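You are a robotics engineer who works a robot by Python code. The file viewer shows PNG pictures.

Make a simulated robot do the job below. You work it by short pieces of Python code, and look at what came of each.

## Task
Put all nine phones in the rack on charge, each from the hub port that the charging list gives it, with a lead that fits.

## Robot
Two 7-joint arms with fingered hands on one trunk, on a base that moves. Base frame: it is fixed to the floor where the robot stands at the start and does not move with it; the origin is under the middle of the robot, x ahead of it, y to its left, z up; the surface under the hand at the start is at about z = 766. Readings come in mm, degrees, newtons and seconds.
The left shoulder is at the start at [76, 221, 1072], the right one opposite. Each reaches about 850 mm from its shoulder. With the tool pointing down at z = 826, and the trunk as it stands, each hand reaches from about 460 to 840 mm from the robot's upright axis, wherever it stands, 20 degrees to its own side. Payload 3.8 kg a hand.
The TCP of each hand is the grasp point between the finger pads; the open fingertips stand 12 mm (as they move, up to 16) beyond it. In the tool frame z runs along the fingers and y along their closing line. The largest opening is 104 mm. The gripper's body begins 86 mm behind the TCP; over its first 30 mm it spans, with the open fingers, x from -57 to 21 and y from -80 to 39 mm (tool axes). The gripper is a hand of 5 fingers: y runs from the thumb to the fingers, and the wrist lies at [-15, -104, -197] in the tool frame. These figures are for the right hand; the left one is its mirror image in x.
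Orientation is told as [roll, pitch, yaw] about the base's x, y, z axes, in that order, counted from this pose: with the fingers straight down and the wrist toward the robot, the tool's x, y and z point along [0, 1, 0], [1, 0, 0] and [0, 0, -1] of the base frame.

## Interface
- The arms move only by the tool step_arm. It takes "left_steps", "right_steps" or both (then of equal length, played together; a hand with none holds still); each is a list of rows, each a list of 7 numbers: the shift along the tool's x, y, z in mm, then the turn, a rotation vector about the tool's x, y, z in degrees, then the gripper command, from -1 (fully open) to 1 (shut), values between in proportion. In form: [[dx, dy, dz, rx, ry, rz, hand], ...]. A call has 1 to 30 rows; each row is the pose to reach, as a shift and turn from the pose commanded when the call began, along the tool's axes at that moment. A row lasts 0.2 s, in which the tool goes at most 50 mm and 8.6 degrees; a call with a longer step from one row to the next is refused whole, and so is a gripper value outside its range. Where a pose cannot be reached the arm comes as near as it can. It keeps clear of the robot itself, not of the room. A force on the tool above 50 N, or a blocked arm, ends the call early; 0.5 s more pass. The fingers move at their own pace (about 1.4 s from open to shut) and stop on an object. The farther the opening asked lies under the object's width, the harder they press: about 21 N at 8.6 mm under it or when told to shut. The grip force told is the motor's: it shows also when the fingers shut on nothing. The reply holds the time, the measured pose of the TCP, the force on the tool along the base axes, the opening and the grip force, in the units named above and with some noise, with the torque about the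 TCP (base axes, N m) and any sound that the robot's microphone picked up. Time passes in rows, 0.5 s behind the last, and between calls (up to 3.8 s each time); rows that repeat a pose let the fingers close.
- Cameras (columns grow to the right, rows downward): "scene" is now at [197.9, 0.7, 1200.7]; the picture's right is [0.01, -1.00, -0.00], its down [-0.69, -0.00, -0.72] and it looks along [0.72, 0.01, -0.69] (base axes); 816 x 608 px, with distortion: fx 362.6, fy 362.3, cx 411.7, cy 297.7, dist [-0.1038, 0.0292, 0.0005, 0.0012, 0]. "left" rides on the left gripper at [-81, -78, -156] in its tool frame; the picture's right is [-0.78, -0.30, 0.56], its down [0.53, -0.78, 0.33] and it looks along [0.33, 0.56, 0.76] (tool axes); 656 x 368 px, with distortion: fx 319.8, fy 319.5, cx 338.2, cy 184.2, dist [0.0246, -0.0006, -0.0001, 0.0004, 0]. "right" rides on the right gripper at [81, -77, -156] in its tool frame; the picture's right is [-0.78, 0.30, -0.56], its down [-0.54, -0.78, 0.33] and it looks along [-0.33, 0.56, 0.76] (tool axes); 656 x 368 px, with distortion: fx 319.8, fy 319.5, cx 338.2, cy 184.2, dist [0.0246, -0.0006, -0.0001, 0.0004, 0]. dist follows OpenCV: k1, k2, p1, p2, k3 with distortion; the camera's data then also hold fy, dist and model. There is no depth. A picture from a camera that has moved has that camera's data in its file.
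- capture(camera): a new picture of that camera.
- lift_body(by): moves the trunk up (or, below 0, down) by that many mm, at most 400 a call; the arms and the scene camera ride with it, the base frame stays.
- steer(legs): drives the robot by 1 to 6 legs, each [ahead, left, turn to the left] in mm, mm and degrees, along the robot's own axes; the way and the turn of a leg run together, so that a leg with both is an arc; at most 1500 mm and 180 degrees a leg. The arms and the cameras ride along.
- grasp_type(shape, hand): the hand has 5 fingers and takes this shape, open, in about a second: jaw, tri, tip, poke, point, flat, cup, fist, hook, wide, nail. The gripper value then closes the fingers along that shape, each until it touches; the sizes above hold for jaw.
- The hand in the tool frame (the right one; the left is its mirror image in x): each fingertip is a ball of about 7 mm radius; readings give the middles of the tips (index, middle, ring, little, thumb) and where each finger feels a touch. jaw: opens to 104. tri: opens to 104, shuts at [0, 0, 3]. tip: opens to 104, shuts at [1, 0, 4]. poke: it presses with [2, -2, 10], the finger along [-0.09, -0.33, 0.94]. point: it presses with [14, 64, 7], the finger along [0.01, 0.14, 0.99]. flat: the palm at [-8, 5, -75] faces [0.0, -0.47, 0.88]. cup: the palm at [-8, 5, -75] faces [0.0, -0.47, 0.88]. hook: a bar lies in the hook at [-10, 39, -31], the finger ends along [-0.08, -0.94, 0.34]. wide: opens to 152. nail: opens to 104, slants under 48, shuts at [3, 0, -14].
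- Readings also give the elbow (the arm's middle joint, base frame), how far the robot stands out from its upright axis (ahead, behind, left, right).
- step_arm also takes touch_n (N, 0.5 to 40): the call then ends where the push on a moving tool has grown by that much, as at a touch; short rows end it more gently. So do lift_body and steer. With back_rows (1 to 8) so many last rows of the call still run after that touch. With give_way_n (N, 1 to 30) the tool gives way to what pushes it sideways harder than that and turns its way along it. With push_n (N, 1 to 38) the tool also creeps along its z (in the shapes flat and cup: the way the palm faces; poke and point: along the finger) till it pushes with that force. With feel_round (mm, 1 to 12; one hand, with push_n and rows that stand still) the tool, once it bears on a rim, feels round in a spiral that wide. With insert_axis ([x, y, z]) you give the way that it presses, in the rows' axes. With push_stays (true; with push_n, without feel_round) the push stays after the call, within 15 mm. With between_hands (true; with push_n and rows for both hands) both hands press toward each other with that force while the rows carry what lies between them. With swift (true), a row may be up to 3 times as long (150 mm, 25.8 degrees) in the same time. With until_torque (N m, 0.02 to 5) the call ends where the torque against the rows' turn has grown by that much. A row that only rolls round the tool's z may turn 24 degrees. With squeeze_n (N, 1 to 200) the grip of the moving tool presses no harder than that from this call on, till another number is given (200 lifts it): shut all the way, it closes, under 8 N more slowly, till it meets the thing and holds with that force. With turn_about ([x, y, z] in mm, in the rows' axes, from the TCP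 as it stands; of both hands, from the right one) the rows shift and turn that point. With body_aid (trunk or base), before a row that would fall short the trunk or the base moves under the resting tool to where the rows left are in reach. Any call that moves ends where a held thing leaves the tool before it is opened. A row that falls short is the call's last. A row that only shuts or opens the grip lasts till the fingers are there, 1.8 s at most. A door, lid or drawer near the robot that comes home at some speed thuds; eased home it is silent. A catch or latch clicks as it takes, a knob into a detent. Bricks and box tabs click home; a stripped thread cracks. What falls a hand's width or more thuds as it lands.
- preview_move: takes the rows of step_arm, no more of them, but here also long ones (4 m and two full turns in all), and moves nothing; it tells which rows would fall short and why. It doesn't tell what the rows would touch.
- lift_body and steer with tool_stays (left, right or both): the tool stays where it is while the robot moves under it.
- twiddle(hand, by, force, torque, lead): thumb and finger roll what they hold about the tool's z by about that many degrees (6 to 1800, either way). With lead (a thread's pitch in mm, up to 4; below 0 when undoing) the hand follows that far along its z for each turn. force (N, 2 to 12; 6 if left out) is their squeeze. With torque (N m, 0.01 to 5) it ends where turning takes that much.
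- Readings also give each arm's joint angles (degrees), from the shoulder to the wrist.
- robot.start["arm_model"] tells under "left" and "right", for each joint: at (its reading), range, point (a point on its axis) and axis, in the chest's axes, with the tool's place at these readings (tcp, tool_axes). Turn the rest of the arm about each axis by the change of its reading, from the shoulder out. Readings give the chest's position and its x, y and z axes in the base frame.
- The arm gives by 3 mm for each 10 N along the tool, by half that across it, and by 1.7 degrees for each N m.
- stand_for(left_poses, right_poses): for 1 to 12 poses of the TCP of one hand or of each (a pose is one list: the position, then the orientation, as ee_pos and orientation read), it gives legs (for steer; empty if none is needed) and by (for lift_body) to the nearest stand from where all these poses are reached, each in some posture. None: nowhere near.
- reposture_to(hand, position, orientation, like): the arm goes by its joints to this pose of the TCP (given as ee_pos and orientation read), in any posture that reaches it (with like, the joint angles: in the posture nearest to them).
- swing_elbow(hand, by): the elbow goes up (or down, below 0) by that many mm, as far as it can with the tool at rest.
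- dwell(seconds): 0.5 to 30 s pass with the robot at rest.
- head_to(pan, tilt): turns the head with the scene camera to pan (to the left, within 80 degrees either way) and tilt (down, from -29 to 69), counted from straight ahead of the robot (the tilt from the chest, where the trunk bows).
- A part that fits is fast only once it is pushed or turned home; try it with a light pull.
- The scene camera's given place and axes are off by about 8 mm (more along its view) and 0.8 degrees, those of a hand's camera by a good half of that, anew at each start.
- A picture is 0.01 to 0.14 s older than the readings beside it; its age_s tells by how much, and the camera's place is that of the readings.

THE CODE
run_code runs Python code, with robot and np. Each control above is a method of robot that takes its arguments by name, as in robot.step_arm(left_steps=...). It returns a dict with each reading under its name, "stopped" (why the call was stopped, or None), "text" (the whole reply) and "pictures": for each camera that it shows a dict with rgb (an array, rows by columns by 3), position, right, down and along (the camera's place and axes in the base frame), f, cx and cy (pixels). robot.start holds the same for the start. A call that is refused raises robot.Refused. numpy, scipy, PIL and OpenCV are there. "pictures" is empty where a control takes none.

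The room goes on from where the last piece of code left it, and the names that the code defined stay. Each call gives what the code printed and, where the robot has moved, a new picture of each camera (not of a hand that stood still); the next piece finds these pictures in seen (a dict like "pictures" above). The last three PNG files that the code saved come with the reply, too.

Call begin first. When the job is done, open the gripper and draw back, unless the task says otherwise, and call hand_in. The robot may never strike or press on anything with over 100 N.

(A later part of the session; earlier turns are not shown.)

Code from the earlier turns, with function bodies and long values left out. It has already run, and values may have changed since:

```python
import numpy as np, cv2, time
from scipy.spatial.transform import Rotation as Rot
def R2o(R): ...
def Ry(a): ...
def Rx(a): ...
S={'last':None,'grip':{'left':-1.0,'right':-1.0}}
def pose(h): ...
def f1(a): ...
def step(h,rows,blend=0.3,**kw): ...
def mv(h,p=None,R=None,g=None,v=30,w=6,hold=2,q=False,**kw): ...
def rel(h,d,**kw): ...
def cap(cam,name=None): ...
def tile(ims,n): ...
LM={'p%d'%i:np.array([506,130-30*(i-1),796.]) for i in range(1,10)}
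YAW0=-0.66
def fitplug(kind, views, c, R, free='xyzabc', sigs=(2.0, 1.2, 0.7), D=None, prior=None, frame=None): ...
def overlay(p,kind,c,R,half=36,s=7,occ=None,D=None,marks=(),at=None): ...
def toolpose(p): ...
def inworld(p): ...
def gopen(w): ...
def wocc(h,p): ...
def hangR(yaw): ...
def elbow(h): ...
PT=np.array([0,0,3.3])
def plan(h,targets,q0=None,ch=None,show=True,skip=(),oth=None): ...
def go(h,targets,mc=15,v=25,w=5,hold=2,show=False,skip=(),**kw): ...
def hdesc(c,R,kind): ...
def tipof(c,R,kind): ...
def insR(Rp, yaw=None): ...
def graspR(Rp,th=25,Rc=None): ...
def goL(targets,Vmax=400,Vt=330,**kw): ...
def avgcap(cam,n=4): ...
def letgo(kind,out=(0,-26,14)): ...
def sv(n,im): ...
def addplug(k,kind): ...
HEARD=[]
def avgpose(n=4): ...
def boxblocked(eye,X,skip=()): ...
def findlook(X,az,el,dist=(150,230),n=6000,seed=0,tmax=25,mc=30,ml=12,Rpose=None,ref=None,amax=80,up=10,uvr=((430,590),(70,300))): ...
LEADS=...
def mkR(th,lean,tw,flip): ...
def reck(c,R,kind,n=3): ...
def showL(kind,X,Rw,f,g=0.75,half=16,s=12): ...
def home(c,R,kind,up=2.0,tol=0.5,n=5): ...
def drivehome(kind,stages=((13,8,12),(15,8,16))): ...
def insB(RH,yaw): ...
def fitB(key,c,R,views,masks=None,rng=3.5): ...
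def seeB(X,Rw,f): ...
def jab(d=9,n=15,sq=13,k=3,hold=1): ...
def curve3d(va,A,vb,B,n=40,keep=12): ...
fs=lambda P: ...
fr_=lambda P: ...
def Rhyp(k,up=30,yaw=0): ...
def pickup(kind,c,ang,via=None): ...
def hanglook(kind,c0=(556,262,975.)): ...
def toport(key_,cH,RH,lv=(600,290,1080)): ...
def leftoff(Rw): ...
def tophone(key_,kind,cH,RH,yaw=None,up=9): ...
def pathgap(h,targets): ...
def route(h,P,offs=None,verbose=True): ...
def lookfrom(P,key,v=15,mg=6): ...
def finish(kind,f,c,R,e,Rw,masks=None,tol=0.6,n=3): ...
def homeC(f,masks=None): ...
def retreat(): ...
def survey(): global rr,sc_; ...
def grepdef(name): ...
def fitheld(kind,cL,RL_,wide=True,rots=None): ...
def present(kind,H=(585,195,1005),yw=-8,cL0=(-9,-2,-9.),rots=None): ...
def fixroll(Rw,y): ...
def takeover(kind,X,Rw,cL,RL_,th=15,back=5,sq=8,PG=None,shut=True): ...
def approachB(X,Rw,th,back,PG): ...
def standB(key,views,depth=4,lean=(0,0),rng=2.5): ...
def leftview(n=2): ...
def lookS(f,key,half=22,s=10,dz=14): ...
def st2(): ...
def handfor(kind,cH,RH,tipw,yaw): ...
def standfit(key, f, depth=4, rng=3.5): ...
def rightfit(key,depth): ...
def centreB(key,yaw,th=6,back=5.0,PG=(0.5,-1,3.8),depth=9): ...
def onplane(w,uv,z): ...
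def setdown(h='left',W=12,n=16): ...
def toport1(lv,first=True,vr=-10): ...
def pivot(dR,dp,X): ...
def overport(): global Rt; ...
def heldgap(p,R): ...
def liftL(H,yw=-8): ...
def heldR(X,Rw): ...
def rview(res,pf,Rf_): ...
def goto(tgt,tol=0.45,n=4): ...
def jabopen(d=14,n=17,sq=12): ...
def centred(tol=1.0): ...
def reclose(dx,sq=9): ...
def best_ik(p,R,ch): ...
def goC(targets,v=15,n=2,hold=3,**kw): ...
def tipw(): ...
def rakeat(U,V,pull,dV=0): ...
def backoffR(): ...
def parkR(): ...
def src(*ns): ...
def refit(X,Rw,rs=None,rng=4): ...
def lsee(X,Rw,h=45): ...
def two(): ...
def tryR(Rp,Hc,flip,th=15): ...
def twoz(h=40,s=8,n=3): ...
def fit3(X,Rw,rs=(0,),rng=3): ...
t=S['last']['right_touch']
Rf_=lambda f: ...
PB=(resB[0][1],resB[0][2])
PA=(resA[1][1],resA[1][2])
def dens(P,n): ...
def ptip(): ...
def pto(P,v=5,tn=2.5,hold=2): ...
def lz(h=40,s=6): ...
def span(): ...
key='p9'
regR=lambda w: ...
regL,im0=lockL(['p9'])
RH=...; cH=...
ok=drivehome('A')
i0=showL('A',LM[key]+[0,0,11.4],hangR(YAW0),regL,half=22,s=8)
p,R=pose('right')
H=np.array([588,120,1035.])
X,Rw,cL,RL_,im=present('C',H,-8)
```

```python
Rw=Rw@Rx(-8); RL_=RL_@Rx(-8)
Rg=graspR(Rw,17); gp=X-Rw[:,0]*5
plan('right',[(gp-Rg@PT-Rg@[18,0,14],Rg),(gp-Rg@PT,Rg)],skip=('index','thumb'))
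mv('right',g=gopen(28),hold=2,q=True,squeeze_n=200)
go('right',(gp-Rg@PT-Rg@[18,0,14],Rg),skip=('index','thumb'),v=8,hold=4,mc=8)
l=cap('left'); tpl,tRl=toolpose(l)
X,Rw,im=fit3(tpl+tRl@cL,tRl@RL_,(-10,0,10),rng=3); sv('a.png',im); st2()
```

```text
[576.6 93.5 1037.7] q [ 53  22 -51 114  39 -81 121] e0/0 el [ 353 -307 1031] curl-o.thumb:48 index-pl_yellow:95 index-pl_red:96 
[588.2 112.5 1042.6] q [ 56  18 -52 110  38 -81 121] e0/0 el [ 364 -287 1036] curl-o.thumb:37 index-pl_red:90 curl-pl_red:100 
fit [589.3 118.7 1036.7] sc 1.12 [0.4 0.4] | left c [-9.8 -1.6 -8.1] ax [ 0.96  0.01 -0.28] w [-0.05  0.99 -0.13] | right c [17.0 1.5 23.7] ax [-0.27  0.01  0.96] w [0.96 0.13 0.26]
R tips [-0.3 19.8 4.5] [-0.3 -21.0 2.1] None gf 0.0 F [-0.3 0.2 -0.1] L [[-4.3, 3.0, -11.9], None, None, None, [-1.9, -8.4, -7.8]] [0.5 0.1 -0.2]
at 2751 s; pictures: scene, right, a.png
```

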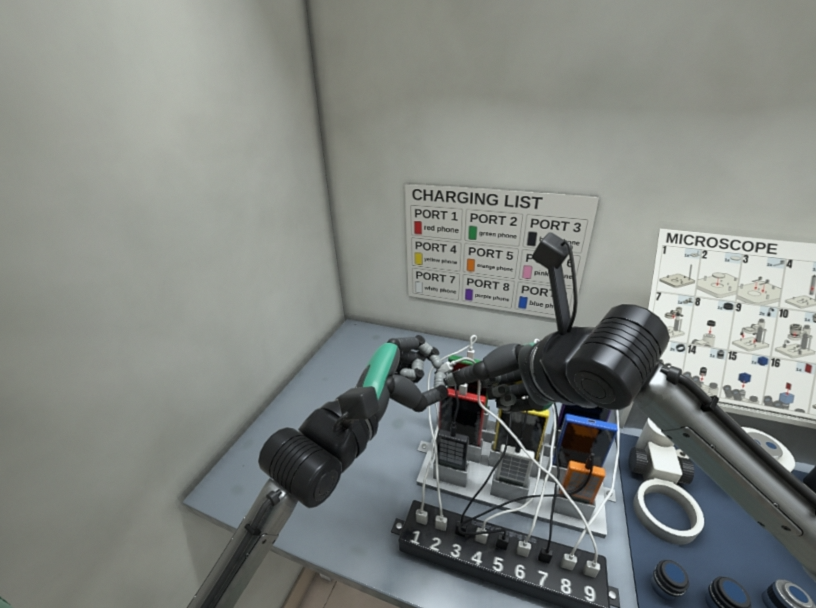

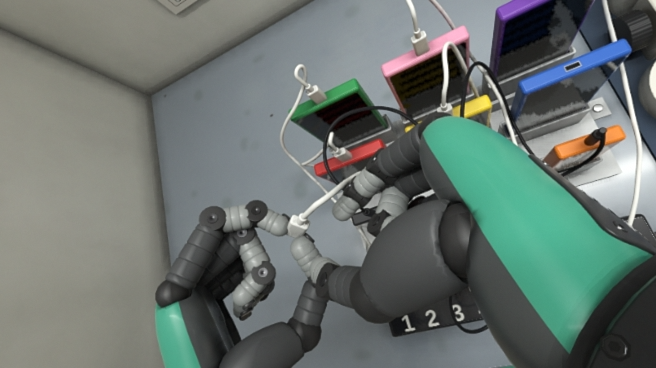

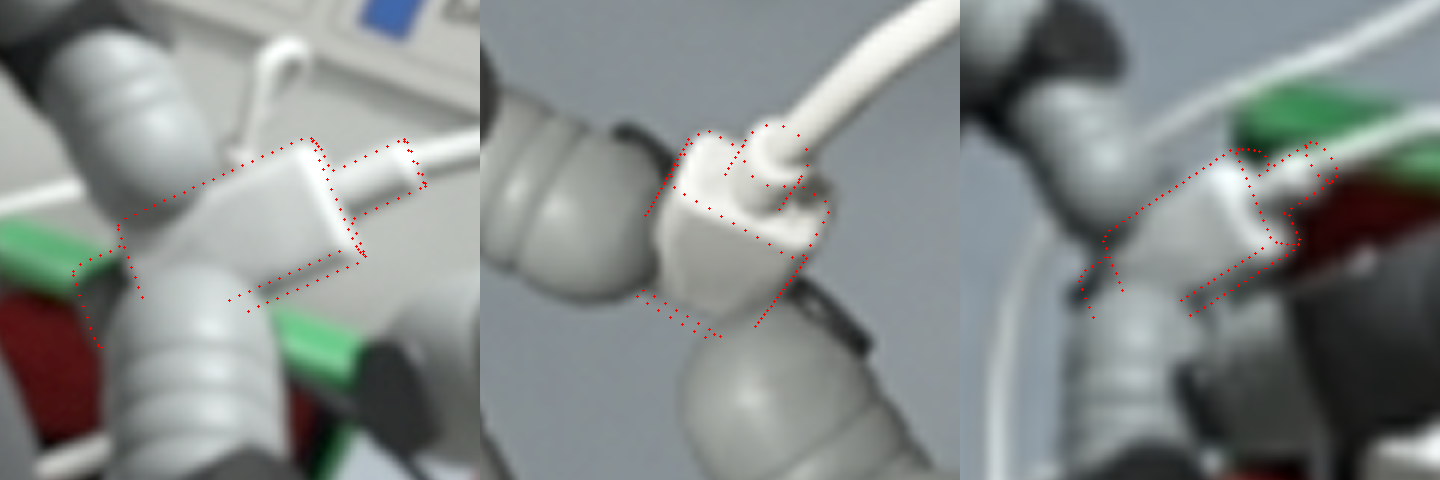

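```python
l=cap('left'); tpl,tRl=toolpose(l); cL=tRl.T@(X-tpl); RL_=tRl.T@Rw
tp,tR,_=avgpose(3); e=(X-Rw[:,0]*5.3)-(tp+tR@PT); Rg=graspR(Rw@Rx(-2),17)
p,Rc=pose('right'); r=mv('right',p+Rc@PT+e-Rg@PT,Rg,v=3,w=2,hold=4,q=True,touch_n=3); st2()
def rfit(cL,RL_,ts=(-8,0,8),aa=(-8,0,8)):
    r=avgcap('right',3); wr=inworld(r); l=cap('left'); tpl,tRl=toolpose(l); occ=np.vstack([wocc('left',l),wocc('right',r)]); piv=cL+RL_[:,0]*6; out=[]
    for t in ts:
        for a in aa:
            R_=tRl@Ry(t)@RL_@Rx(a); c_=tpl+tRl@piv-R_[:,0]*6
            f=fitplug('C',[(wr,occ)],c_,R_,free='xyz',sigs=(1.4,0.9),prior=(1.2,1.2,1.2,9,9,9)); out.append((f[2],t,a,f[0],f[1],f[0]-c_))
    out.sort(key=lambda o:-o[0]); tq,tQ=toolpose(r)
    for o in out[:3]: print('%.2f'%o[0],o[1:3],f1(o[5]),'in right',f1(tQ.T@(o[3]-tq)),(tQ.T@o[4])[:,0],(tQ.T@o[4])[:,1],'pinch in plug',f1(o[4].T@(tq+tQ@PT-o[3])))
    return out[0][3],out[0][4],overlay(wr,'C',out[0][3],out[0][4],32,10,occ)
X,Rw,im=rfit(cL,RL_); sv('a.png',tile([im,twoz()],1))
```

```text
R tips [-0.2 21.2 4.2] [-0.3 -21.0 2.1] None gf 0.1 F [0.1 -0.6 0.1] L [[-4.1, 2.6, -12.3], None, None, None, [-2.5, -8.0, -8.3]] [-0.1 0.4 -0.5]
1.26 (0, 0) [0.4 0.4 -0.6] in right [-1.3 -0.8 9.6] [-0.29  0.    0.96] [0.96 0.04 0.29] pinch in plug [-6.5 -0.5 0.8]
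1.26 (0, -8) [0.4 0.3 -0.3] in right [-1.2 -0.8 9.4] [-0.29  0.    0.96] [ 0.95 -0.1   0.29] pinch in plug [-6.2 -0.7 0.8]
1.24 (0, 8) [0.3 0.4 -0.2] in right [-1.2 -1.1 9.4] [-0.29  0.    0.96] [0.94 0.18 0.28] pinch in plug [-6.2 -0.4 1.2]
at 2754 s; pictures: scene, right, a.png
```

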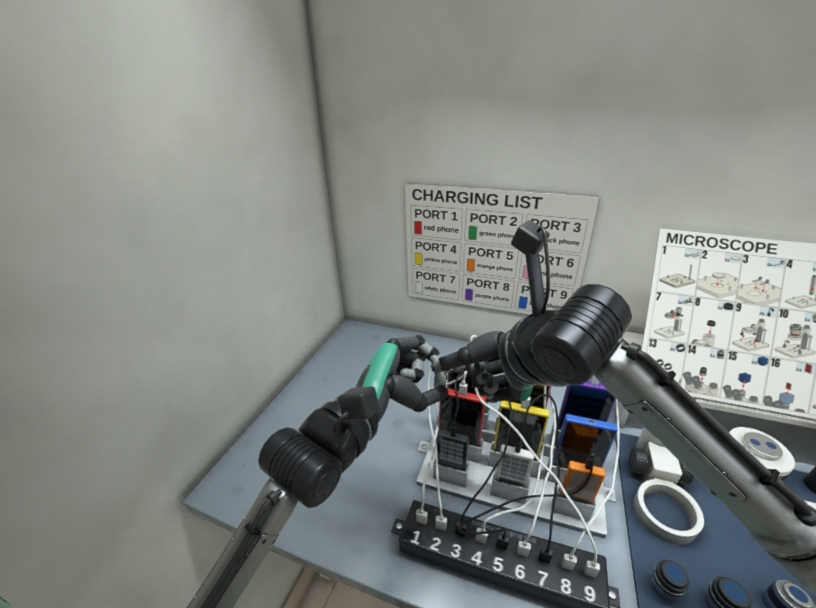

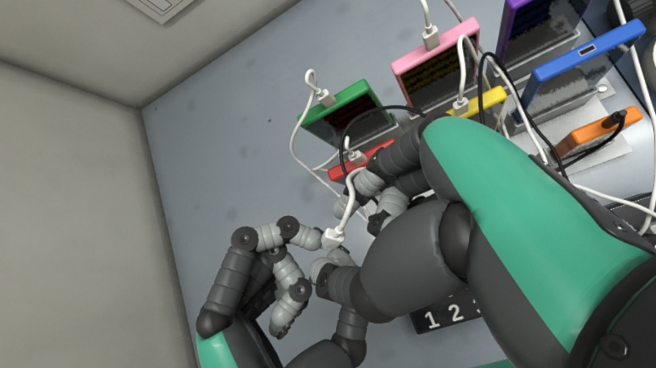

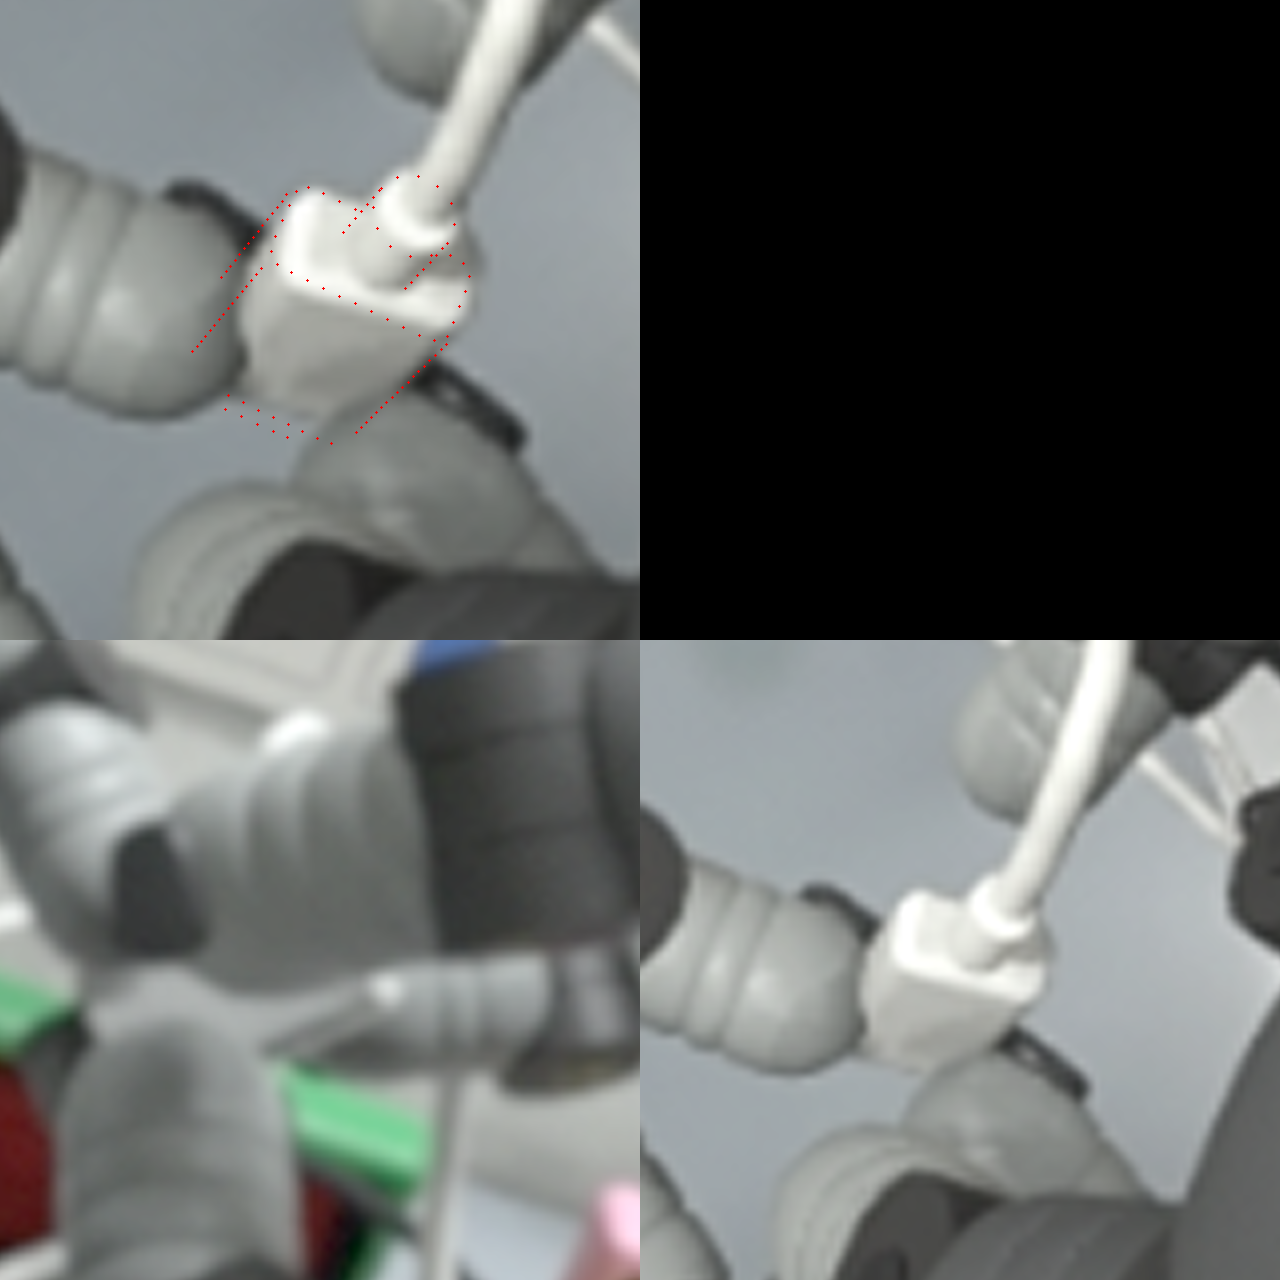

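```python
rel('right',Rw[:,0]*1.3-Rw[:,2]*0.5,v=2,q=True,hold=2)
step('right',[[0,0,0,0,0,0,gopen(17)]]*3,squeeze_n=8); st2()
step('right',[[0,0,0,0,0,0,gopen(11)]]*3,squeeze_n=8); st2()
t=S['last']['right_touch']
if t and t[0] and t[4]:
    step('right',[[0,0,0,0,0,0,1]]*4,squeeze_n=8); st2()
sv('a.png',twoz())
```

```text
R tips [0.5 14.9 3.7] [0.2 -16.7 2.9] None gf 0.1 F [0.1 -0.4 -0.1] L [[-3.6, 2.9, -11.8], None, None, None, [-2.0, -6.9, -7.8]] [0.0 0.0 -0.1]
R tips [0.8 12.9 4.2] [-0.1 -13.2 3.7] None gf 0.1 F [-0.1 -0.2 -0.3] L [[-2.9, 3.9, -11.1], None, None, None, [-2.8, -8.2, -8.0]] [0.1 0.5 0.2]
Traceback (most recent call last):
  File "code485", line 4, in <module>
    t=S['last']['right_touch']
      ~~~~~~~~~^^^^^^^^^^^^^^^
KeyError: 'right_touch'
at 2757 s; pictures: scene, right
```

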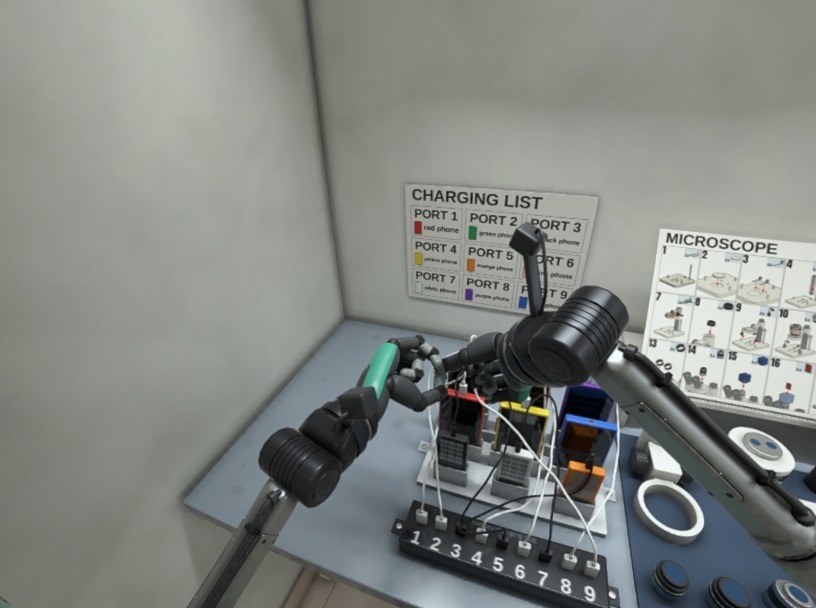

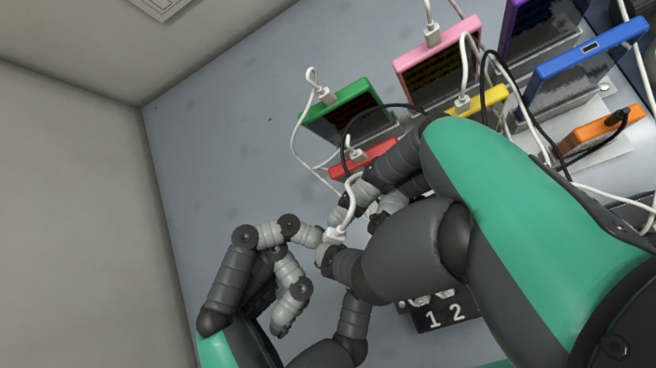

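```python
i0=twoz()
step('right',[[0,0,0,0,0,0,gopen(6)]]*3,squeeze_n=8); st2()
t=S['last'].get('right_touch')
if t and t[0] and t[4]:
    step('right',[[0,0,0,0,0,0,1]]*4,squeeze_n=8); st2()
sv('a.png',tile([i0,twoz()],1))
```

```text
R tips [1.2 9.3 4.2] [0.4 -9.7 1.5] [[0.3, 3.5, 4.0], None, None, None, [1.3, -2.9, 2.9]] gf 4.2 F [0.2 -0.2 0.1] L [[-3.0, 3.8, -10.6], None, None, None, [-1.7, -6.9, -8.0]] [-0.1 0.3 -0.1]
R tips [0.8 9.3 2.7] [-0.4 -7.2 2.3] [[0.2, 4.7, 4.1], None, None, None, [0.7, -2.6, 3.3]] gf 8.1 F [0.2 -0.4 0.2] L [[-3.3, 3.5, -11.0], None, None, None, [-2.3, -7.2, -8.5]] [-0.4 0.6 0.5]
at 2759 s; pictures: scene, a.png
```

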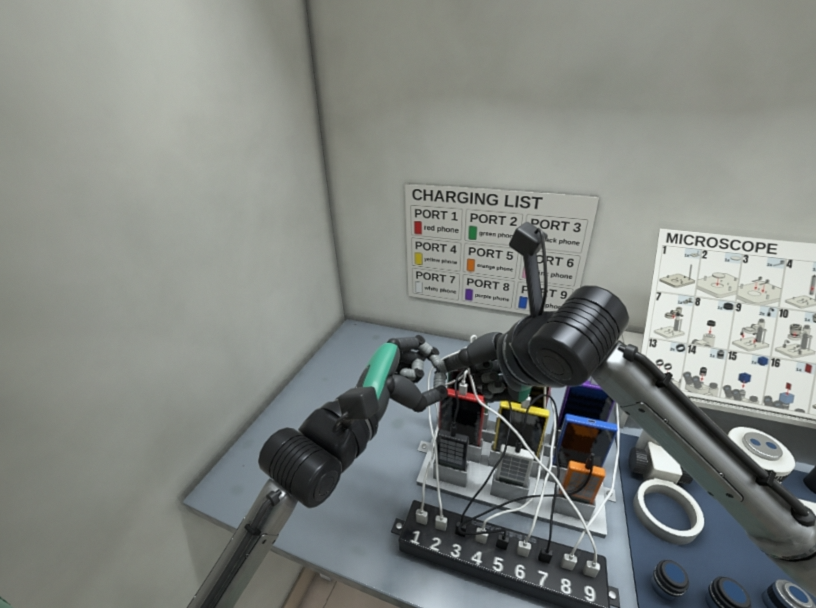

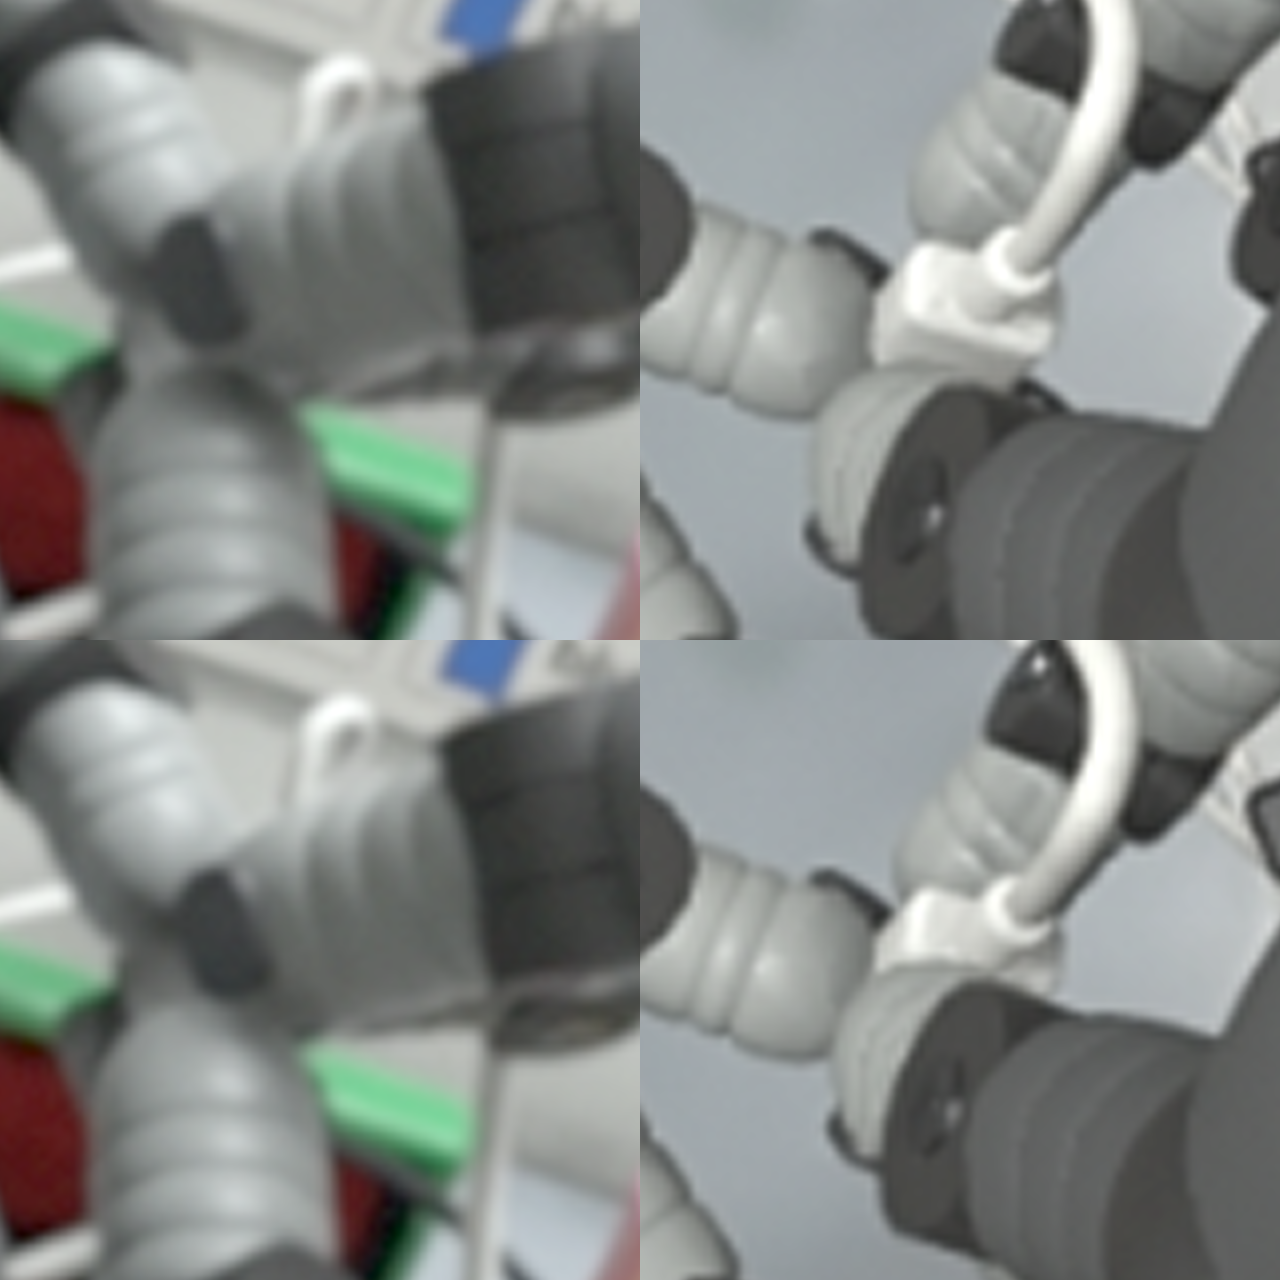

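```python
step('left',[[0,0,0,0,0,0,gopen(16)]]*3,squeeze_n=200); st2()
t=S['last'].get('right_touch')
if t and t[0] and t[4]:
    step('left',[[0,0,0,0,0,0,gopen(27)]]*2,squeeze_n=200)
    p,Rc=pose('left'); goL((p+Rw[:,0]*28,Rc),v=6,skip=('index','thumb'),mc=0,hold=3); st2()
    X,Rw,im=fit3(X,Rw,(-8,0,8),rng=3); sv('a.png',im)
    tq,tQ,_=avgpose(2); print(hdesc(tQ.T@(X-tq),tQ.T@Rw,'C'))
```

```text
R tips [0.8 9.3 2.7] [-0.4 -7.2 2.3] [[-0.8, 3.9, 2.7], None, None, None, [1.6, -3.5, 1.6]] gf 7.8 F [-0.0 -0.2 0.0] L None [-0.1 0.3 0.2]
R tips [0.8 9.3 2.7] [-0.4 -7.2 2.3] [[0.4, 3.7, 2.6], None, None, None, [1.1, -3.9, 2.4]] gf 8.0 F [0.0 0.1 0.0] L None [0.0 0.1 0.3]
fit [588.0 119.5 1036.1] sc 1.13 [0.9 0.8] | left c [-34.6 -1.4 -0.6] ax [ 0.94 -0.02 -0.33] w [ 0.    1.   -0.06] | right c [-1.4 -2.3 6.6] ax [-0.31 -0.06  0.95] w [0.94 0.12 0.31]
c [-1.4 -2.3 6.6] tip [-6.4 -3.2 21.9] theta 17.9 lean -3.3 twist 6.9
at 2764 s; pictures: scene, left, a.png
```

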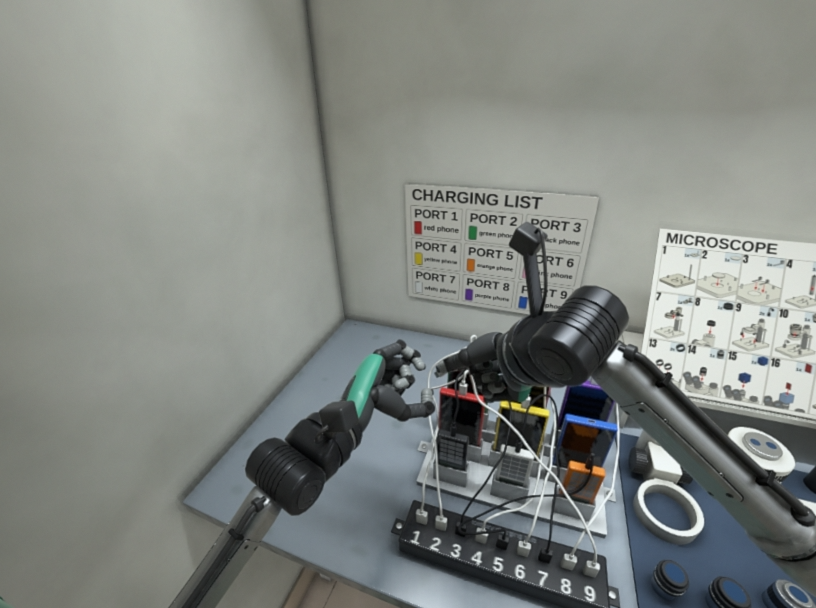

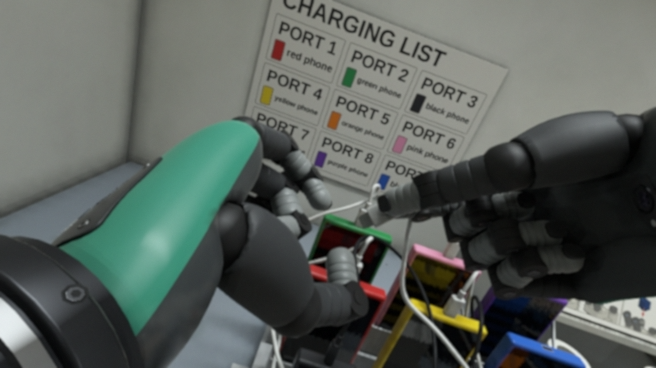

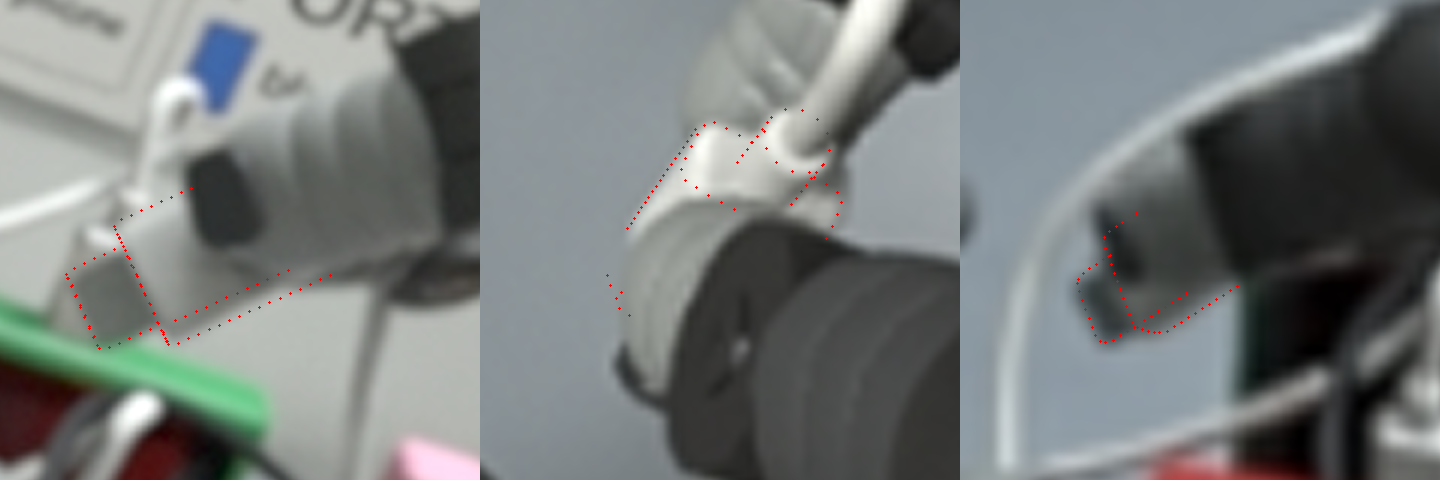

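```python
p,Rc=pose('left'); goL((p+[10,70,0],Rc),v=12,skip=('index','thumb'),mc=0)
key='blue'; T=LM[key]
cH=np.array([-2.3,0.3,8.5]); RH=mkR(19,-1,2,1); Rt=insR(RH); print(f1(R2o(Rt)))
def span9(): return round(float(np.linalg.norm(pose('right')[0]-(LM['p9']+[0,0,30]))))
p0,Rr0=pose('right'); dv=Rot.from_matrix(Rr0.T@Rt).as_rotvec(); Rf_=lambda f:Rr0@Rot.from_rotvec(dv*f).as_matrix()
W=[(np.array([578,70,1055.]),Rf_(0.15)),(np.array([570,-10,1095.]),Rf_(0.55)),(np.array([580,-110,1105.]),Rt),(np.array([620,-185,1060.]),Rt)]
plan('right',W); print(pathgap('right',W))
go('right',W,v=10,w=3,touch_n=3); print(span9()); st2()
pf=T+[0,0,3]-Rt@tipof(cH,RH,'C'); ok,w_,qf=plan('right',[(np.array([655,-170,975.]),Rt),(pf+[0,0,12],Rt),(pf,Rt),(pf-[0,0,9],Rt)])
```

```text
[19.0 -1.0 1.3]
[578.0 70.0 1055.0] q [ 57  23 -50 115  41 -87 117] e0/0 el [ 362 -313 1046] index-pl_yellow:100 index-pl_red:101 curl-pl_yellow:106 
[570.0 -10.0 1095.0] q [ 64  35 -45 121  53 -91  94] e0/0 el [ 358 -369 1089] index-pl_yellow:119 curl-pl_yellow:125 index-pl_pink:128 
[580.0 -110.0 1105.0] q [ 65  50 -41 122  61 -86  62] e0/0 el [ 320 -430 1119] index-pl_yellow:160 index-pl_purple:163 index-pl_pink:165 
[620.0 -185.0 1060.0] q [ 56  58 -38 114  65 -74  49] e0/0 el [ 278 -459 1115] index-pl_purple:135 index-purple:138 index-blue:150 
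82
270
R tips [0.8 9.3 2.7] [-0.4 -7.2 2.3] [[0.6, 3.6, 2.6], None, None, None, [1.3, -4.1, 1.8]] gf 7.6 F [-0.3 -0.4 -0.4] L None [-0.2 -0.4 0.2]
[655.0 -170.0 975.0] q [ 52  53 -44 106  56 -64  47] e0/0 el [ 288 -438 1084] index-purple:52 index-blue:68 index-pl_purple:70 
[660.9 -95.8 963.4] q [ 55  42 -50 104  47 -68  54] e0/0 el [ 322 -396 1065] index-pl_purple:10 curl-pl_purple:24 index-purple:24 
[660.9 -95.8 951.4] q [ 53  42 -50 104  46 -66  54] e0/0 el [ 319 -396 1061] index-pl_purple:2 index-purple:16 curl-pl_purple:20 
[660.9 -95.8 942.4] q [ 53  42 -50 103  45 -65  54] e0/0 el [ 317 -396 1058] index-pl_purple:1 index-purple:11 curl-pl_purple:19
at 2781 s; pictures: scene, right, left
```

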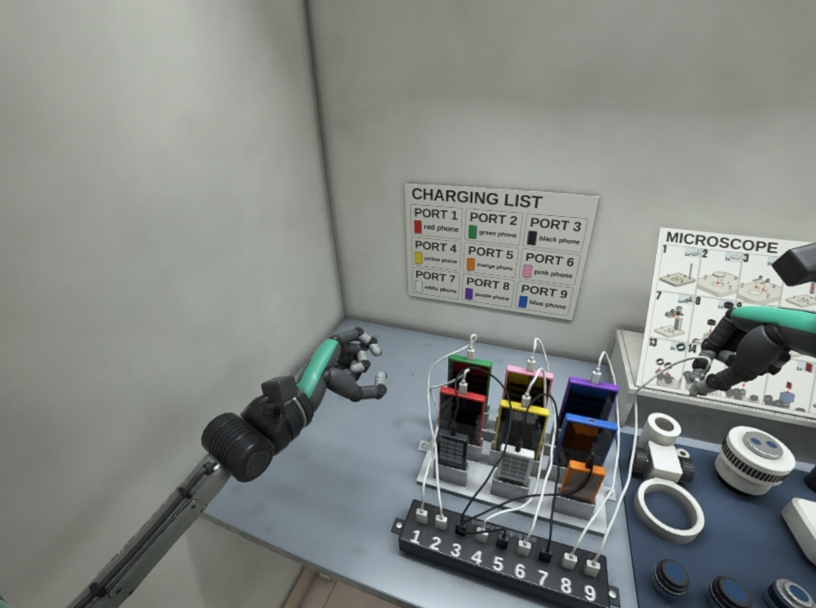

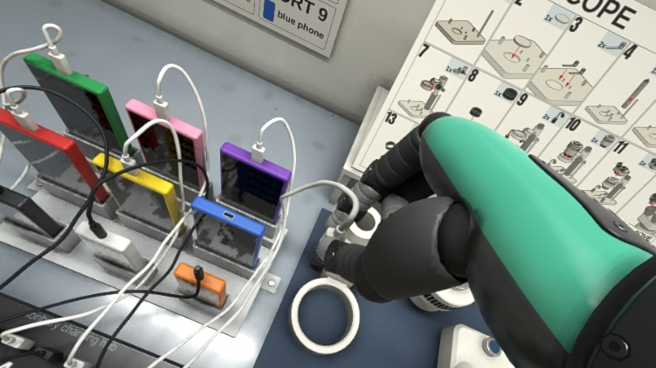

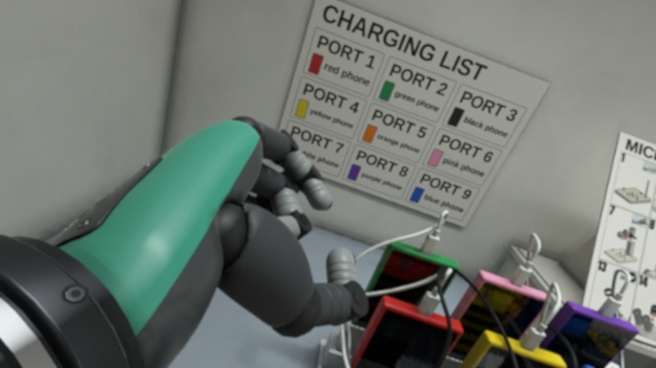

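```python
go('right',(np.array([640,-205,1000.]),Rt),v=8,hold=3,touch_n=3); st2()
def three():
    s=avgcap('scene',2); r=avgcap('right',2); l=avgcap('left',2)
    return tile([cv2.resize(s['rgb'][320:600,500:780],None,fx=2.4,fy=2.4,interpolation=cv2.INTER_CUBIC),cv2.resize(r['rgb'][88:368,130:410],None,fx=2.4,fy=2.4,interpolation=cv2.INTER_CUBIC)],2)
sv('a.png',three())
```

```text
R tips [0.8 9.3 2.7] [-0.4 -7.2 2.3] [[1.1, 4.0, 3.5], None, None, None, [1.1, -3.1, 2.3]] gf 8.2 F [0.1 -0.1 -0.3] L None [0.6 -0.0 -0.3]
at 2785 s; pictures: scene, right, a.png
```

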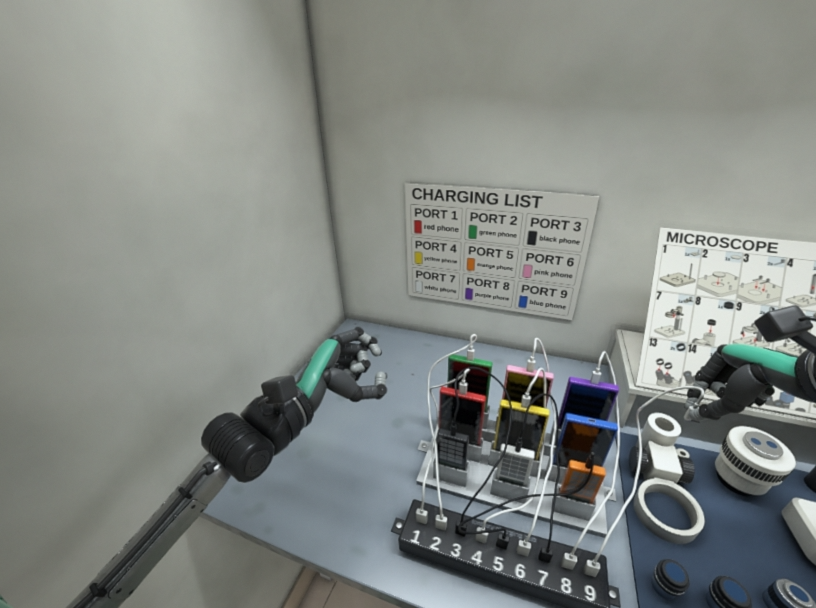

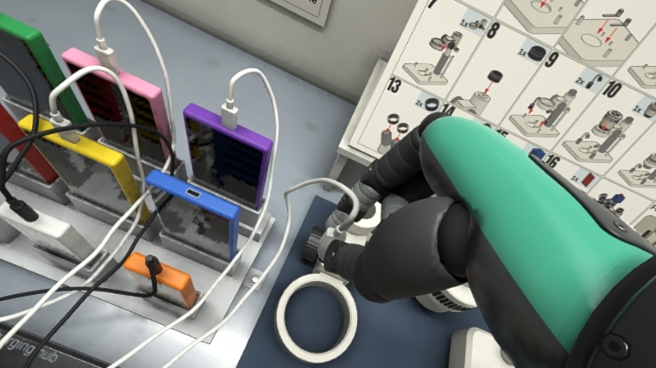

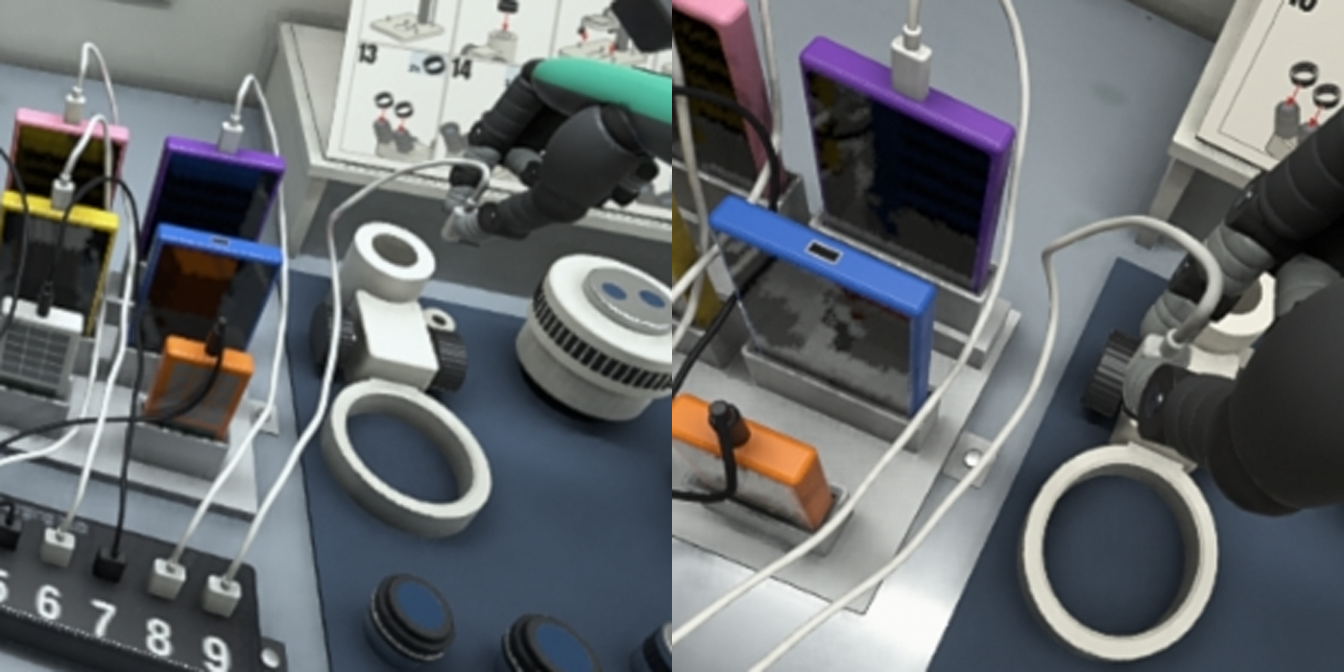

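```python
go('right',[(np.array([642,-190,970.]),Rt),(np.array([644,-150,966.]),Rt)],v=6,hold=3,touch_n=2.5); st2(); i0=three()
go('right',(np.array([650,-115,964.]),Rt),v=5,hold=3,touch_n=2.5,mc=5); st2()
sv('a.png',tile([i0,three()],1))
```

```text
R tips [0.8 9.3 2.7] [-0.4 -7.2 2.3] [[1.6, 3.1, 2.9], None, None, None, [0.2, -2.5, 2.6]] gf 8.1 F [-0.4 -0.5 -0.1] L None [0.2 -0.3 -0.2]
R tips [0.8 9.3 2.7] [-0.4 -7.2 2.3] [[0.7, 4.0, 3.5], None, None, None, [0.9, -3.2, 2.1]] gf 8.0 F [-0.0 0.2 0.1] L None [0.3 0.1 0.6]
at 2793 s; pictures: scene, right, a.png
```

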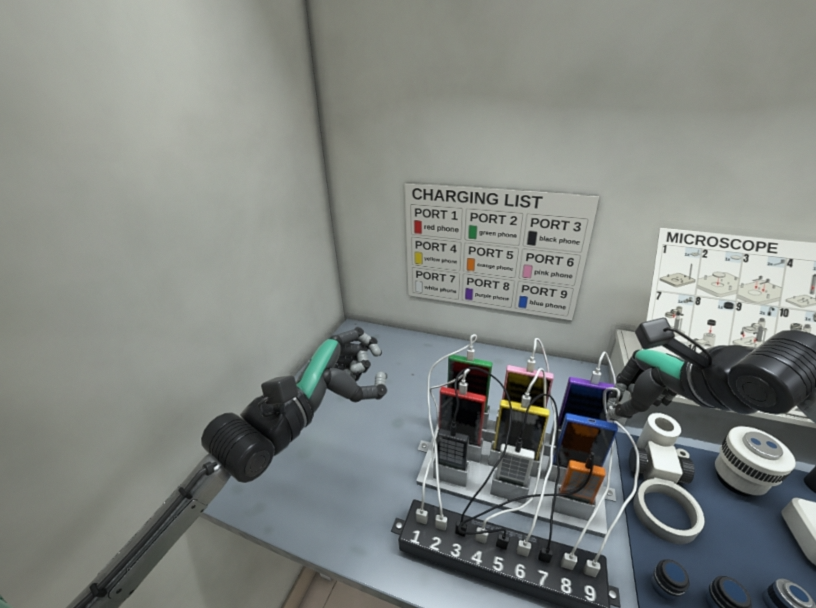

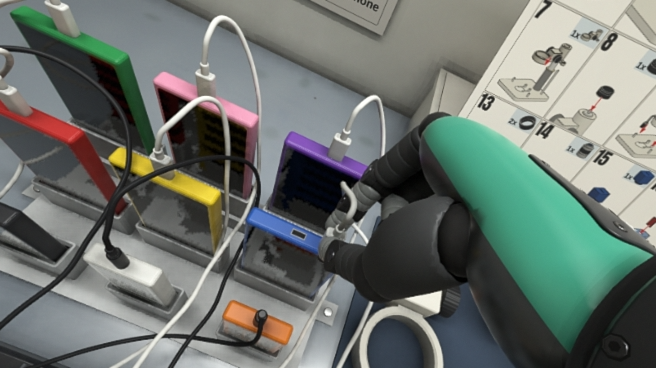

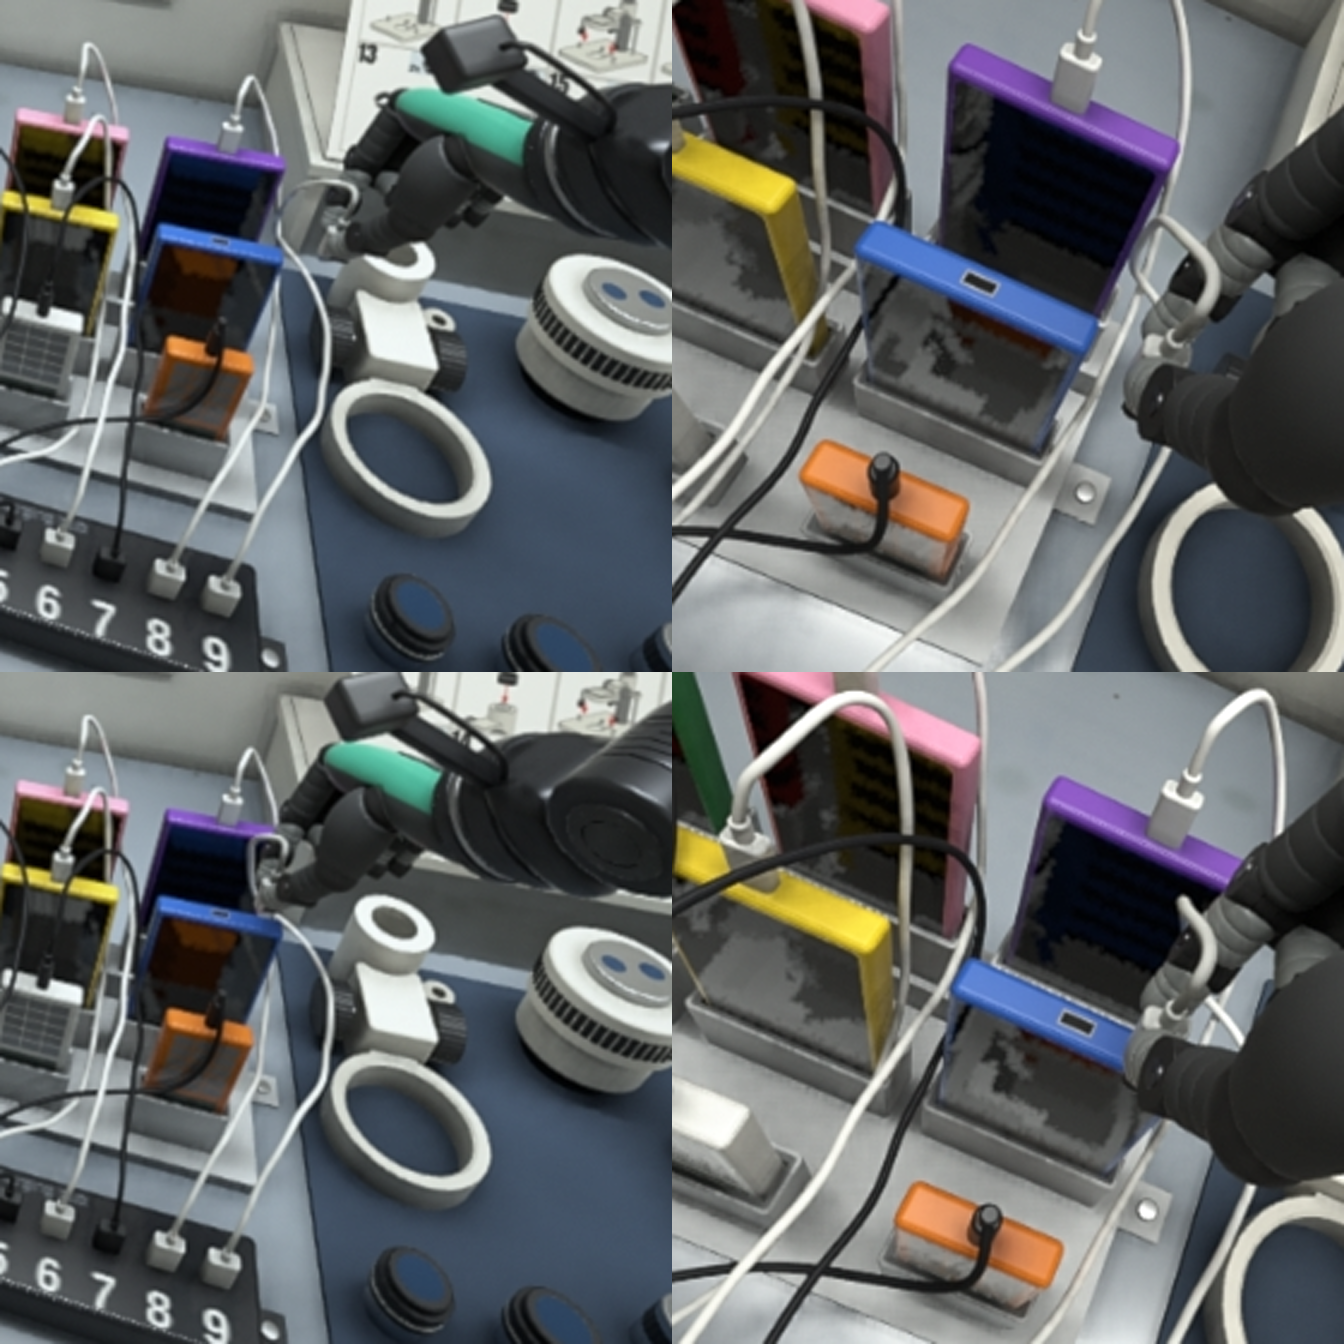

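```python
go('right',(pf+[-1,0,10],Rt),v=4,hold=3,touch_n=2.5,mc=0); st2()
LEADS['l9']=np.array([[505,-113,827],[520,-118,850],[570,-135,860],[630,-165,870],[680,-165,890],[700,-135,915],[705,-100,950],[690,-92,980],[668,-96,985],[661,-95,955]],float)
resA=findlook(T+[0,0,8],(100,135),(18,40),ref=PA,amax=70,ml=18,Rpose=(pf,Rt,qf)); rview(resA,pf,Rt)
resB=findlook(T+[0,0,8],(155,190),(18,42),ref=PB,amax=70,ml=18,Rpose=(pf,Rt,qf)); rview(resB,pf,Rt)
```

```text
R tips [1.3 7.8 3.5] [-0.4 -7.2 2.3] [[0.3, 3.8, 3.4], None, None, None, [0.8, -3.8, 2.3]] gf 8.6 F [0.1 0.1 0.0] L None [-0.2 0.2 -0.2]
118 [718.0 -24.1 1026.1] [35.5 -40.5 -72.2] [ 63  36 -68  97  20 -14  19] uv [576. 180.] d 210 az 134 el 29 arm 61 lead 26
120 [719.5 -56.0 1049.6] [57.1 -14.2 -91.1] [  97   31 -102   95   18  -17   18] uv [557. 101.] d 206 az 133 el 34 arm 27 lead 54
120 [714.3 -24.4 1031.3] [60.1 -19.4 -84.2] [ 74  37 -82 102   4 -26  15] uv [521.  72.] d 202 az 135 el 23 arm 39 lead 35
122 [731.5 9.8 1016.7] [33.4 -32.3 -65.1] [ 77  40 -82  97  19 -21  31] uv [584.  96.] d 218 az 129 el 31 arm 85 lead 30
126 [714.9 -40.3 1063.1] [59.1 -19.7 -92.9] [ 88  37 -92  98  17 -14  13] uv [584.  96.] d 218 az 129 el 31 arm 32 lead 60
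0 118 [718.0 -24.1 1026.1] (210, 134, 29, 61, 26) right view gap 75.6 cords in view 18.0
1 120 [719.5 -56.0 1049.6] (206, 133, 34, 27, 54) right view gap 39.3 cords in view 16.9
2 120 [714.3 -24.4 1031.3] (202, 135, 23, 39, 35) right view gap 39.3 cords in view 19.2
3 122 [731.5 9.8 1016.7] (218, 129, 31, 85, 30) right view gap 101.2 cords in view 17.5
4 126 [714.9 -40.3 1063.1] (218, 129, 31, 32, 60) right view gap 46.5 cords in view 17.5
5 126 [695.6 -26.9 1042.1] (221, 134, 22, 32, 51) right view gap 39.8 cords in view 19.3
73 [721.3 -68.1 1017.7] [39.7 -53.5 -66.1] [ 37  15 -44  93 -18 -13  26] uv [558. 288.] d 154 az 157 el 23 arm 25 lead 26
85 [706.4 -48.4 1026.9] [47.1 -37.2 -65.7] [ 47  22 -55 102  -9 -35  17] uv [567. 205.] d 181 az 157 el 27 arm 28 lead 37
86 [712.4 -51.1 1005.8] [20.0 -41.5 -37.0] [ 39  12 -46  99 -12 -44  28] uv [534. 279.] d 179 az 170 el 38 arm 25 lead 28
87 [717.0 -62.1 996.7] [13.2 -41.4 -33.5] [ 40  11 -45  96  -9 -42  29] uv [508. 300.] d 174 az 172 el 40 arm 26 lead 23
89 [698.4 -27.6 1011.5] [36.9 -42.7 -38.5] [ 31   7 -45 102 -35 -49  26] uv [562. 218.] d 170 az 175 el 28 arm 25 lead 25
0 73 [721.3 -68.1 1017.7] (154, 157, 23, 25, 26) right view gap 34.2 cords in view 19.2
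1 85 [706.4 -48.4 1026.9] (181, 157, 27, 28, 37) right view gap 27.0 cords in view 18.4
2 86 [712.4 -51.1 1005.8] (179, 170, 38, 25, 28) right view gap 31.5 cords in view 15.8
3 87 [717.0 -62.1 996.7] (174, 172, 40, 26, 23) right view gap 29.7 cords in view 15.3
4 89 [698.4 -27.6 1011.5] (170, 175, 28, 25, 25) right view gap 23.4 cords in view 18.2
5 89 [702.8 -27.5 1025.1] (189, 166, 35, 29, 33) right view gap 41.2 cords in view 16.5
6 90 [702.5 -36.6 1017.0] (161, 170, 20, 48, 22) right view gap 33.0 cords in view 19.7
7 91 [696.8 -31.5 1000.9] (159, 185, 25, 25, 23) right view gap 10.7 cords in view 18.8
at 2799 s; pictures: scene, right
```

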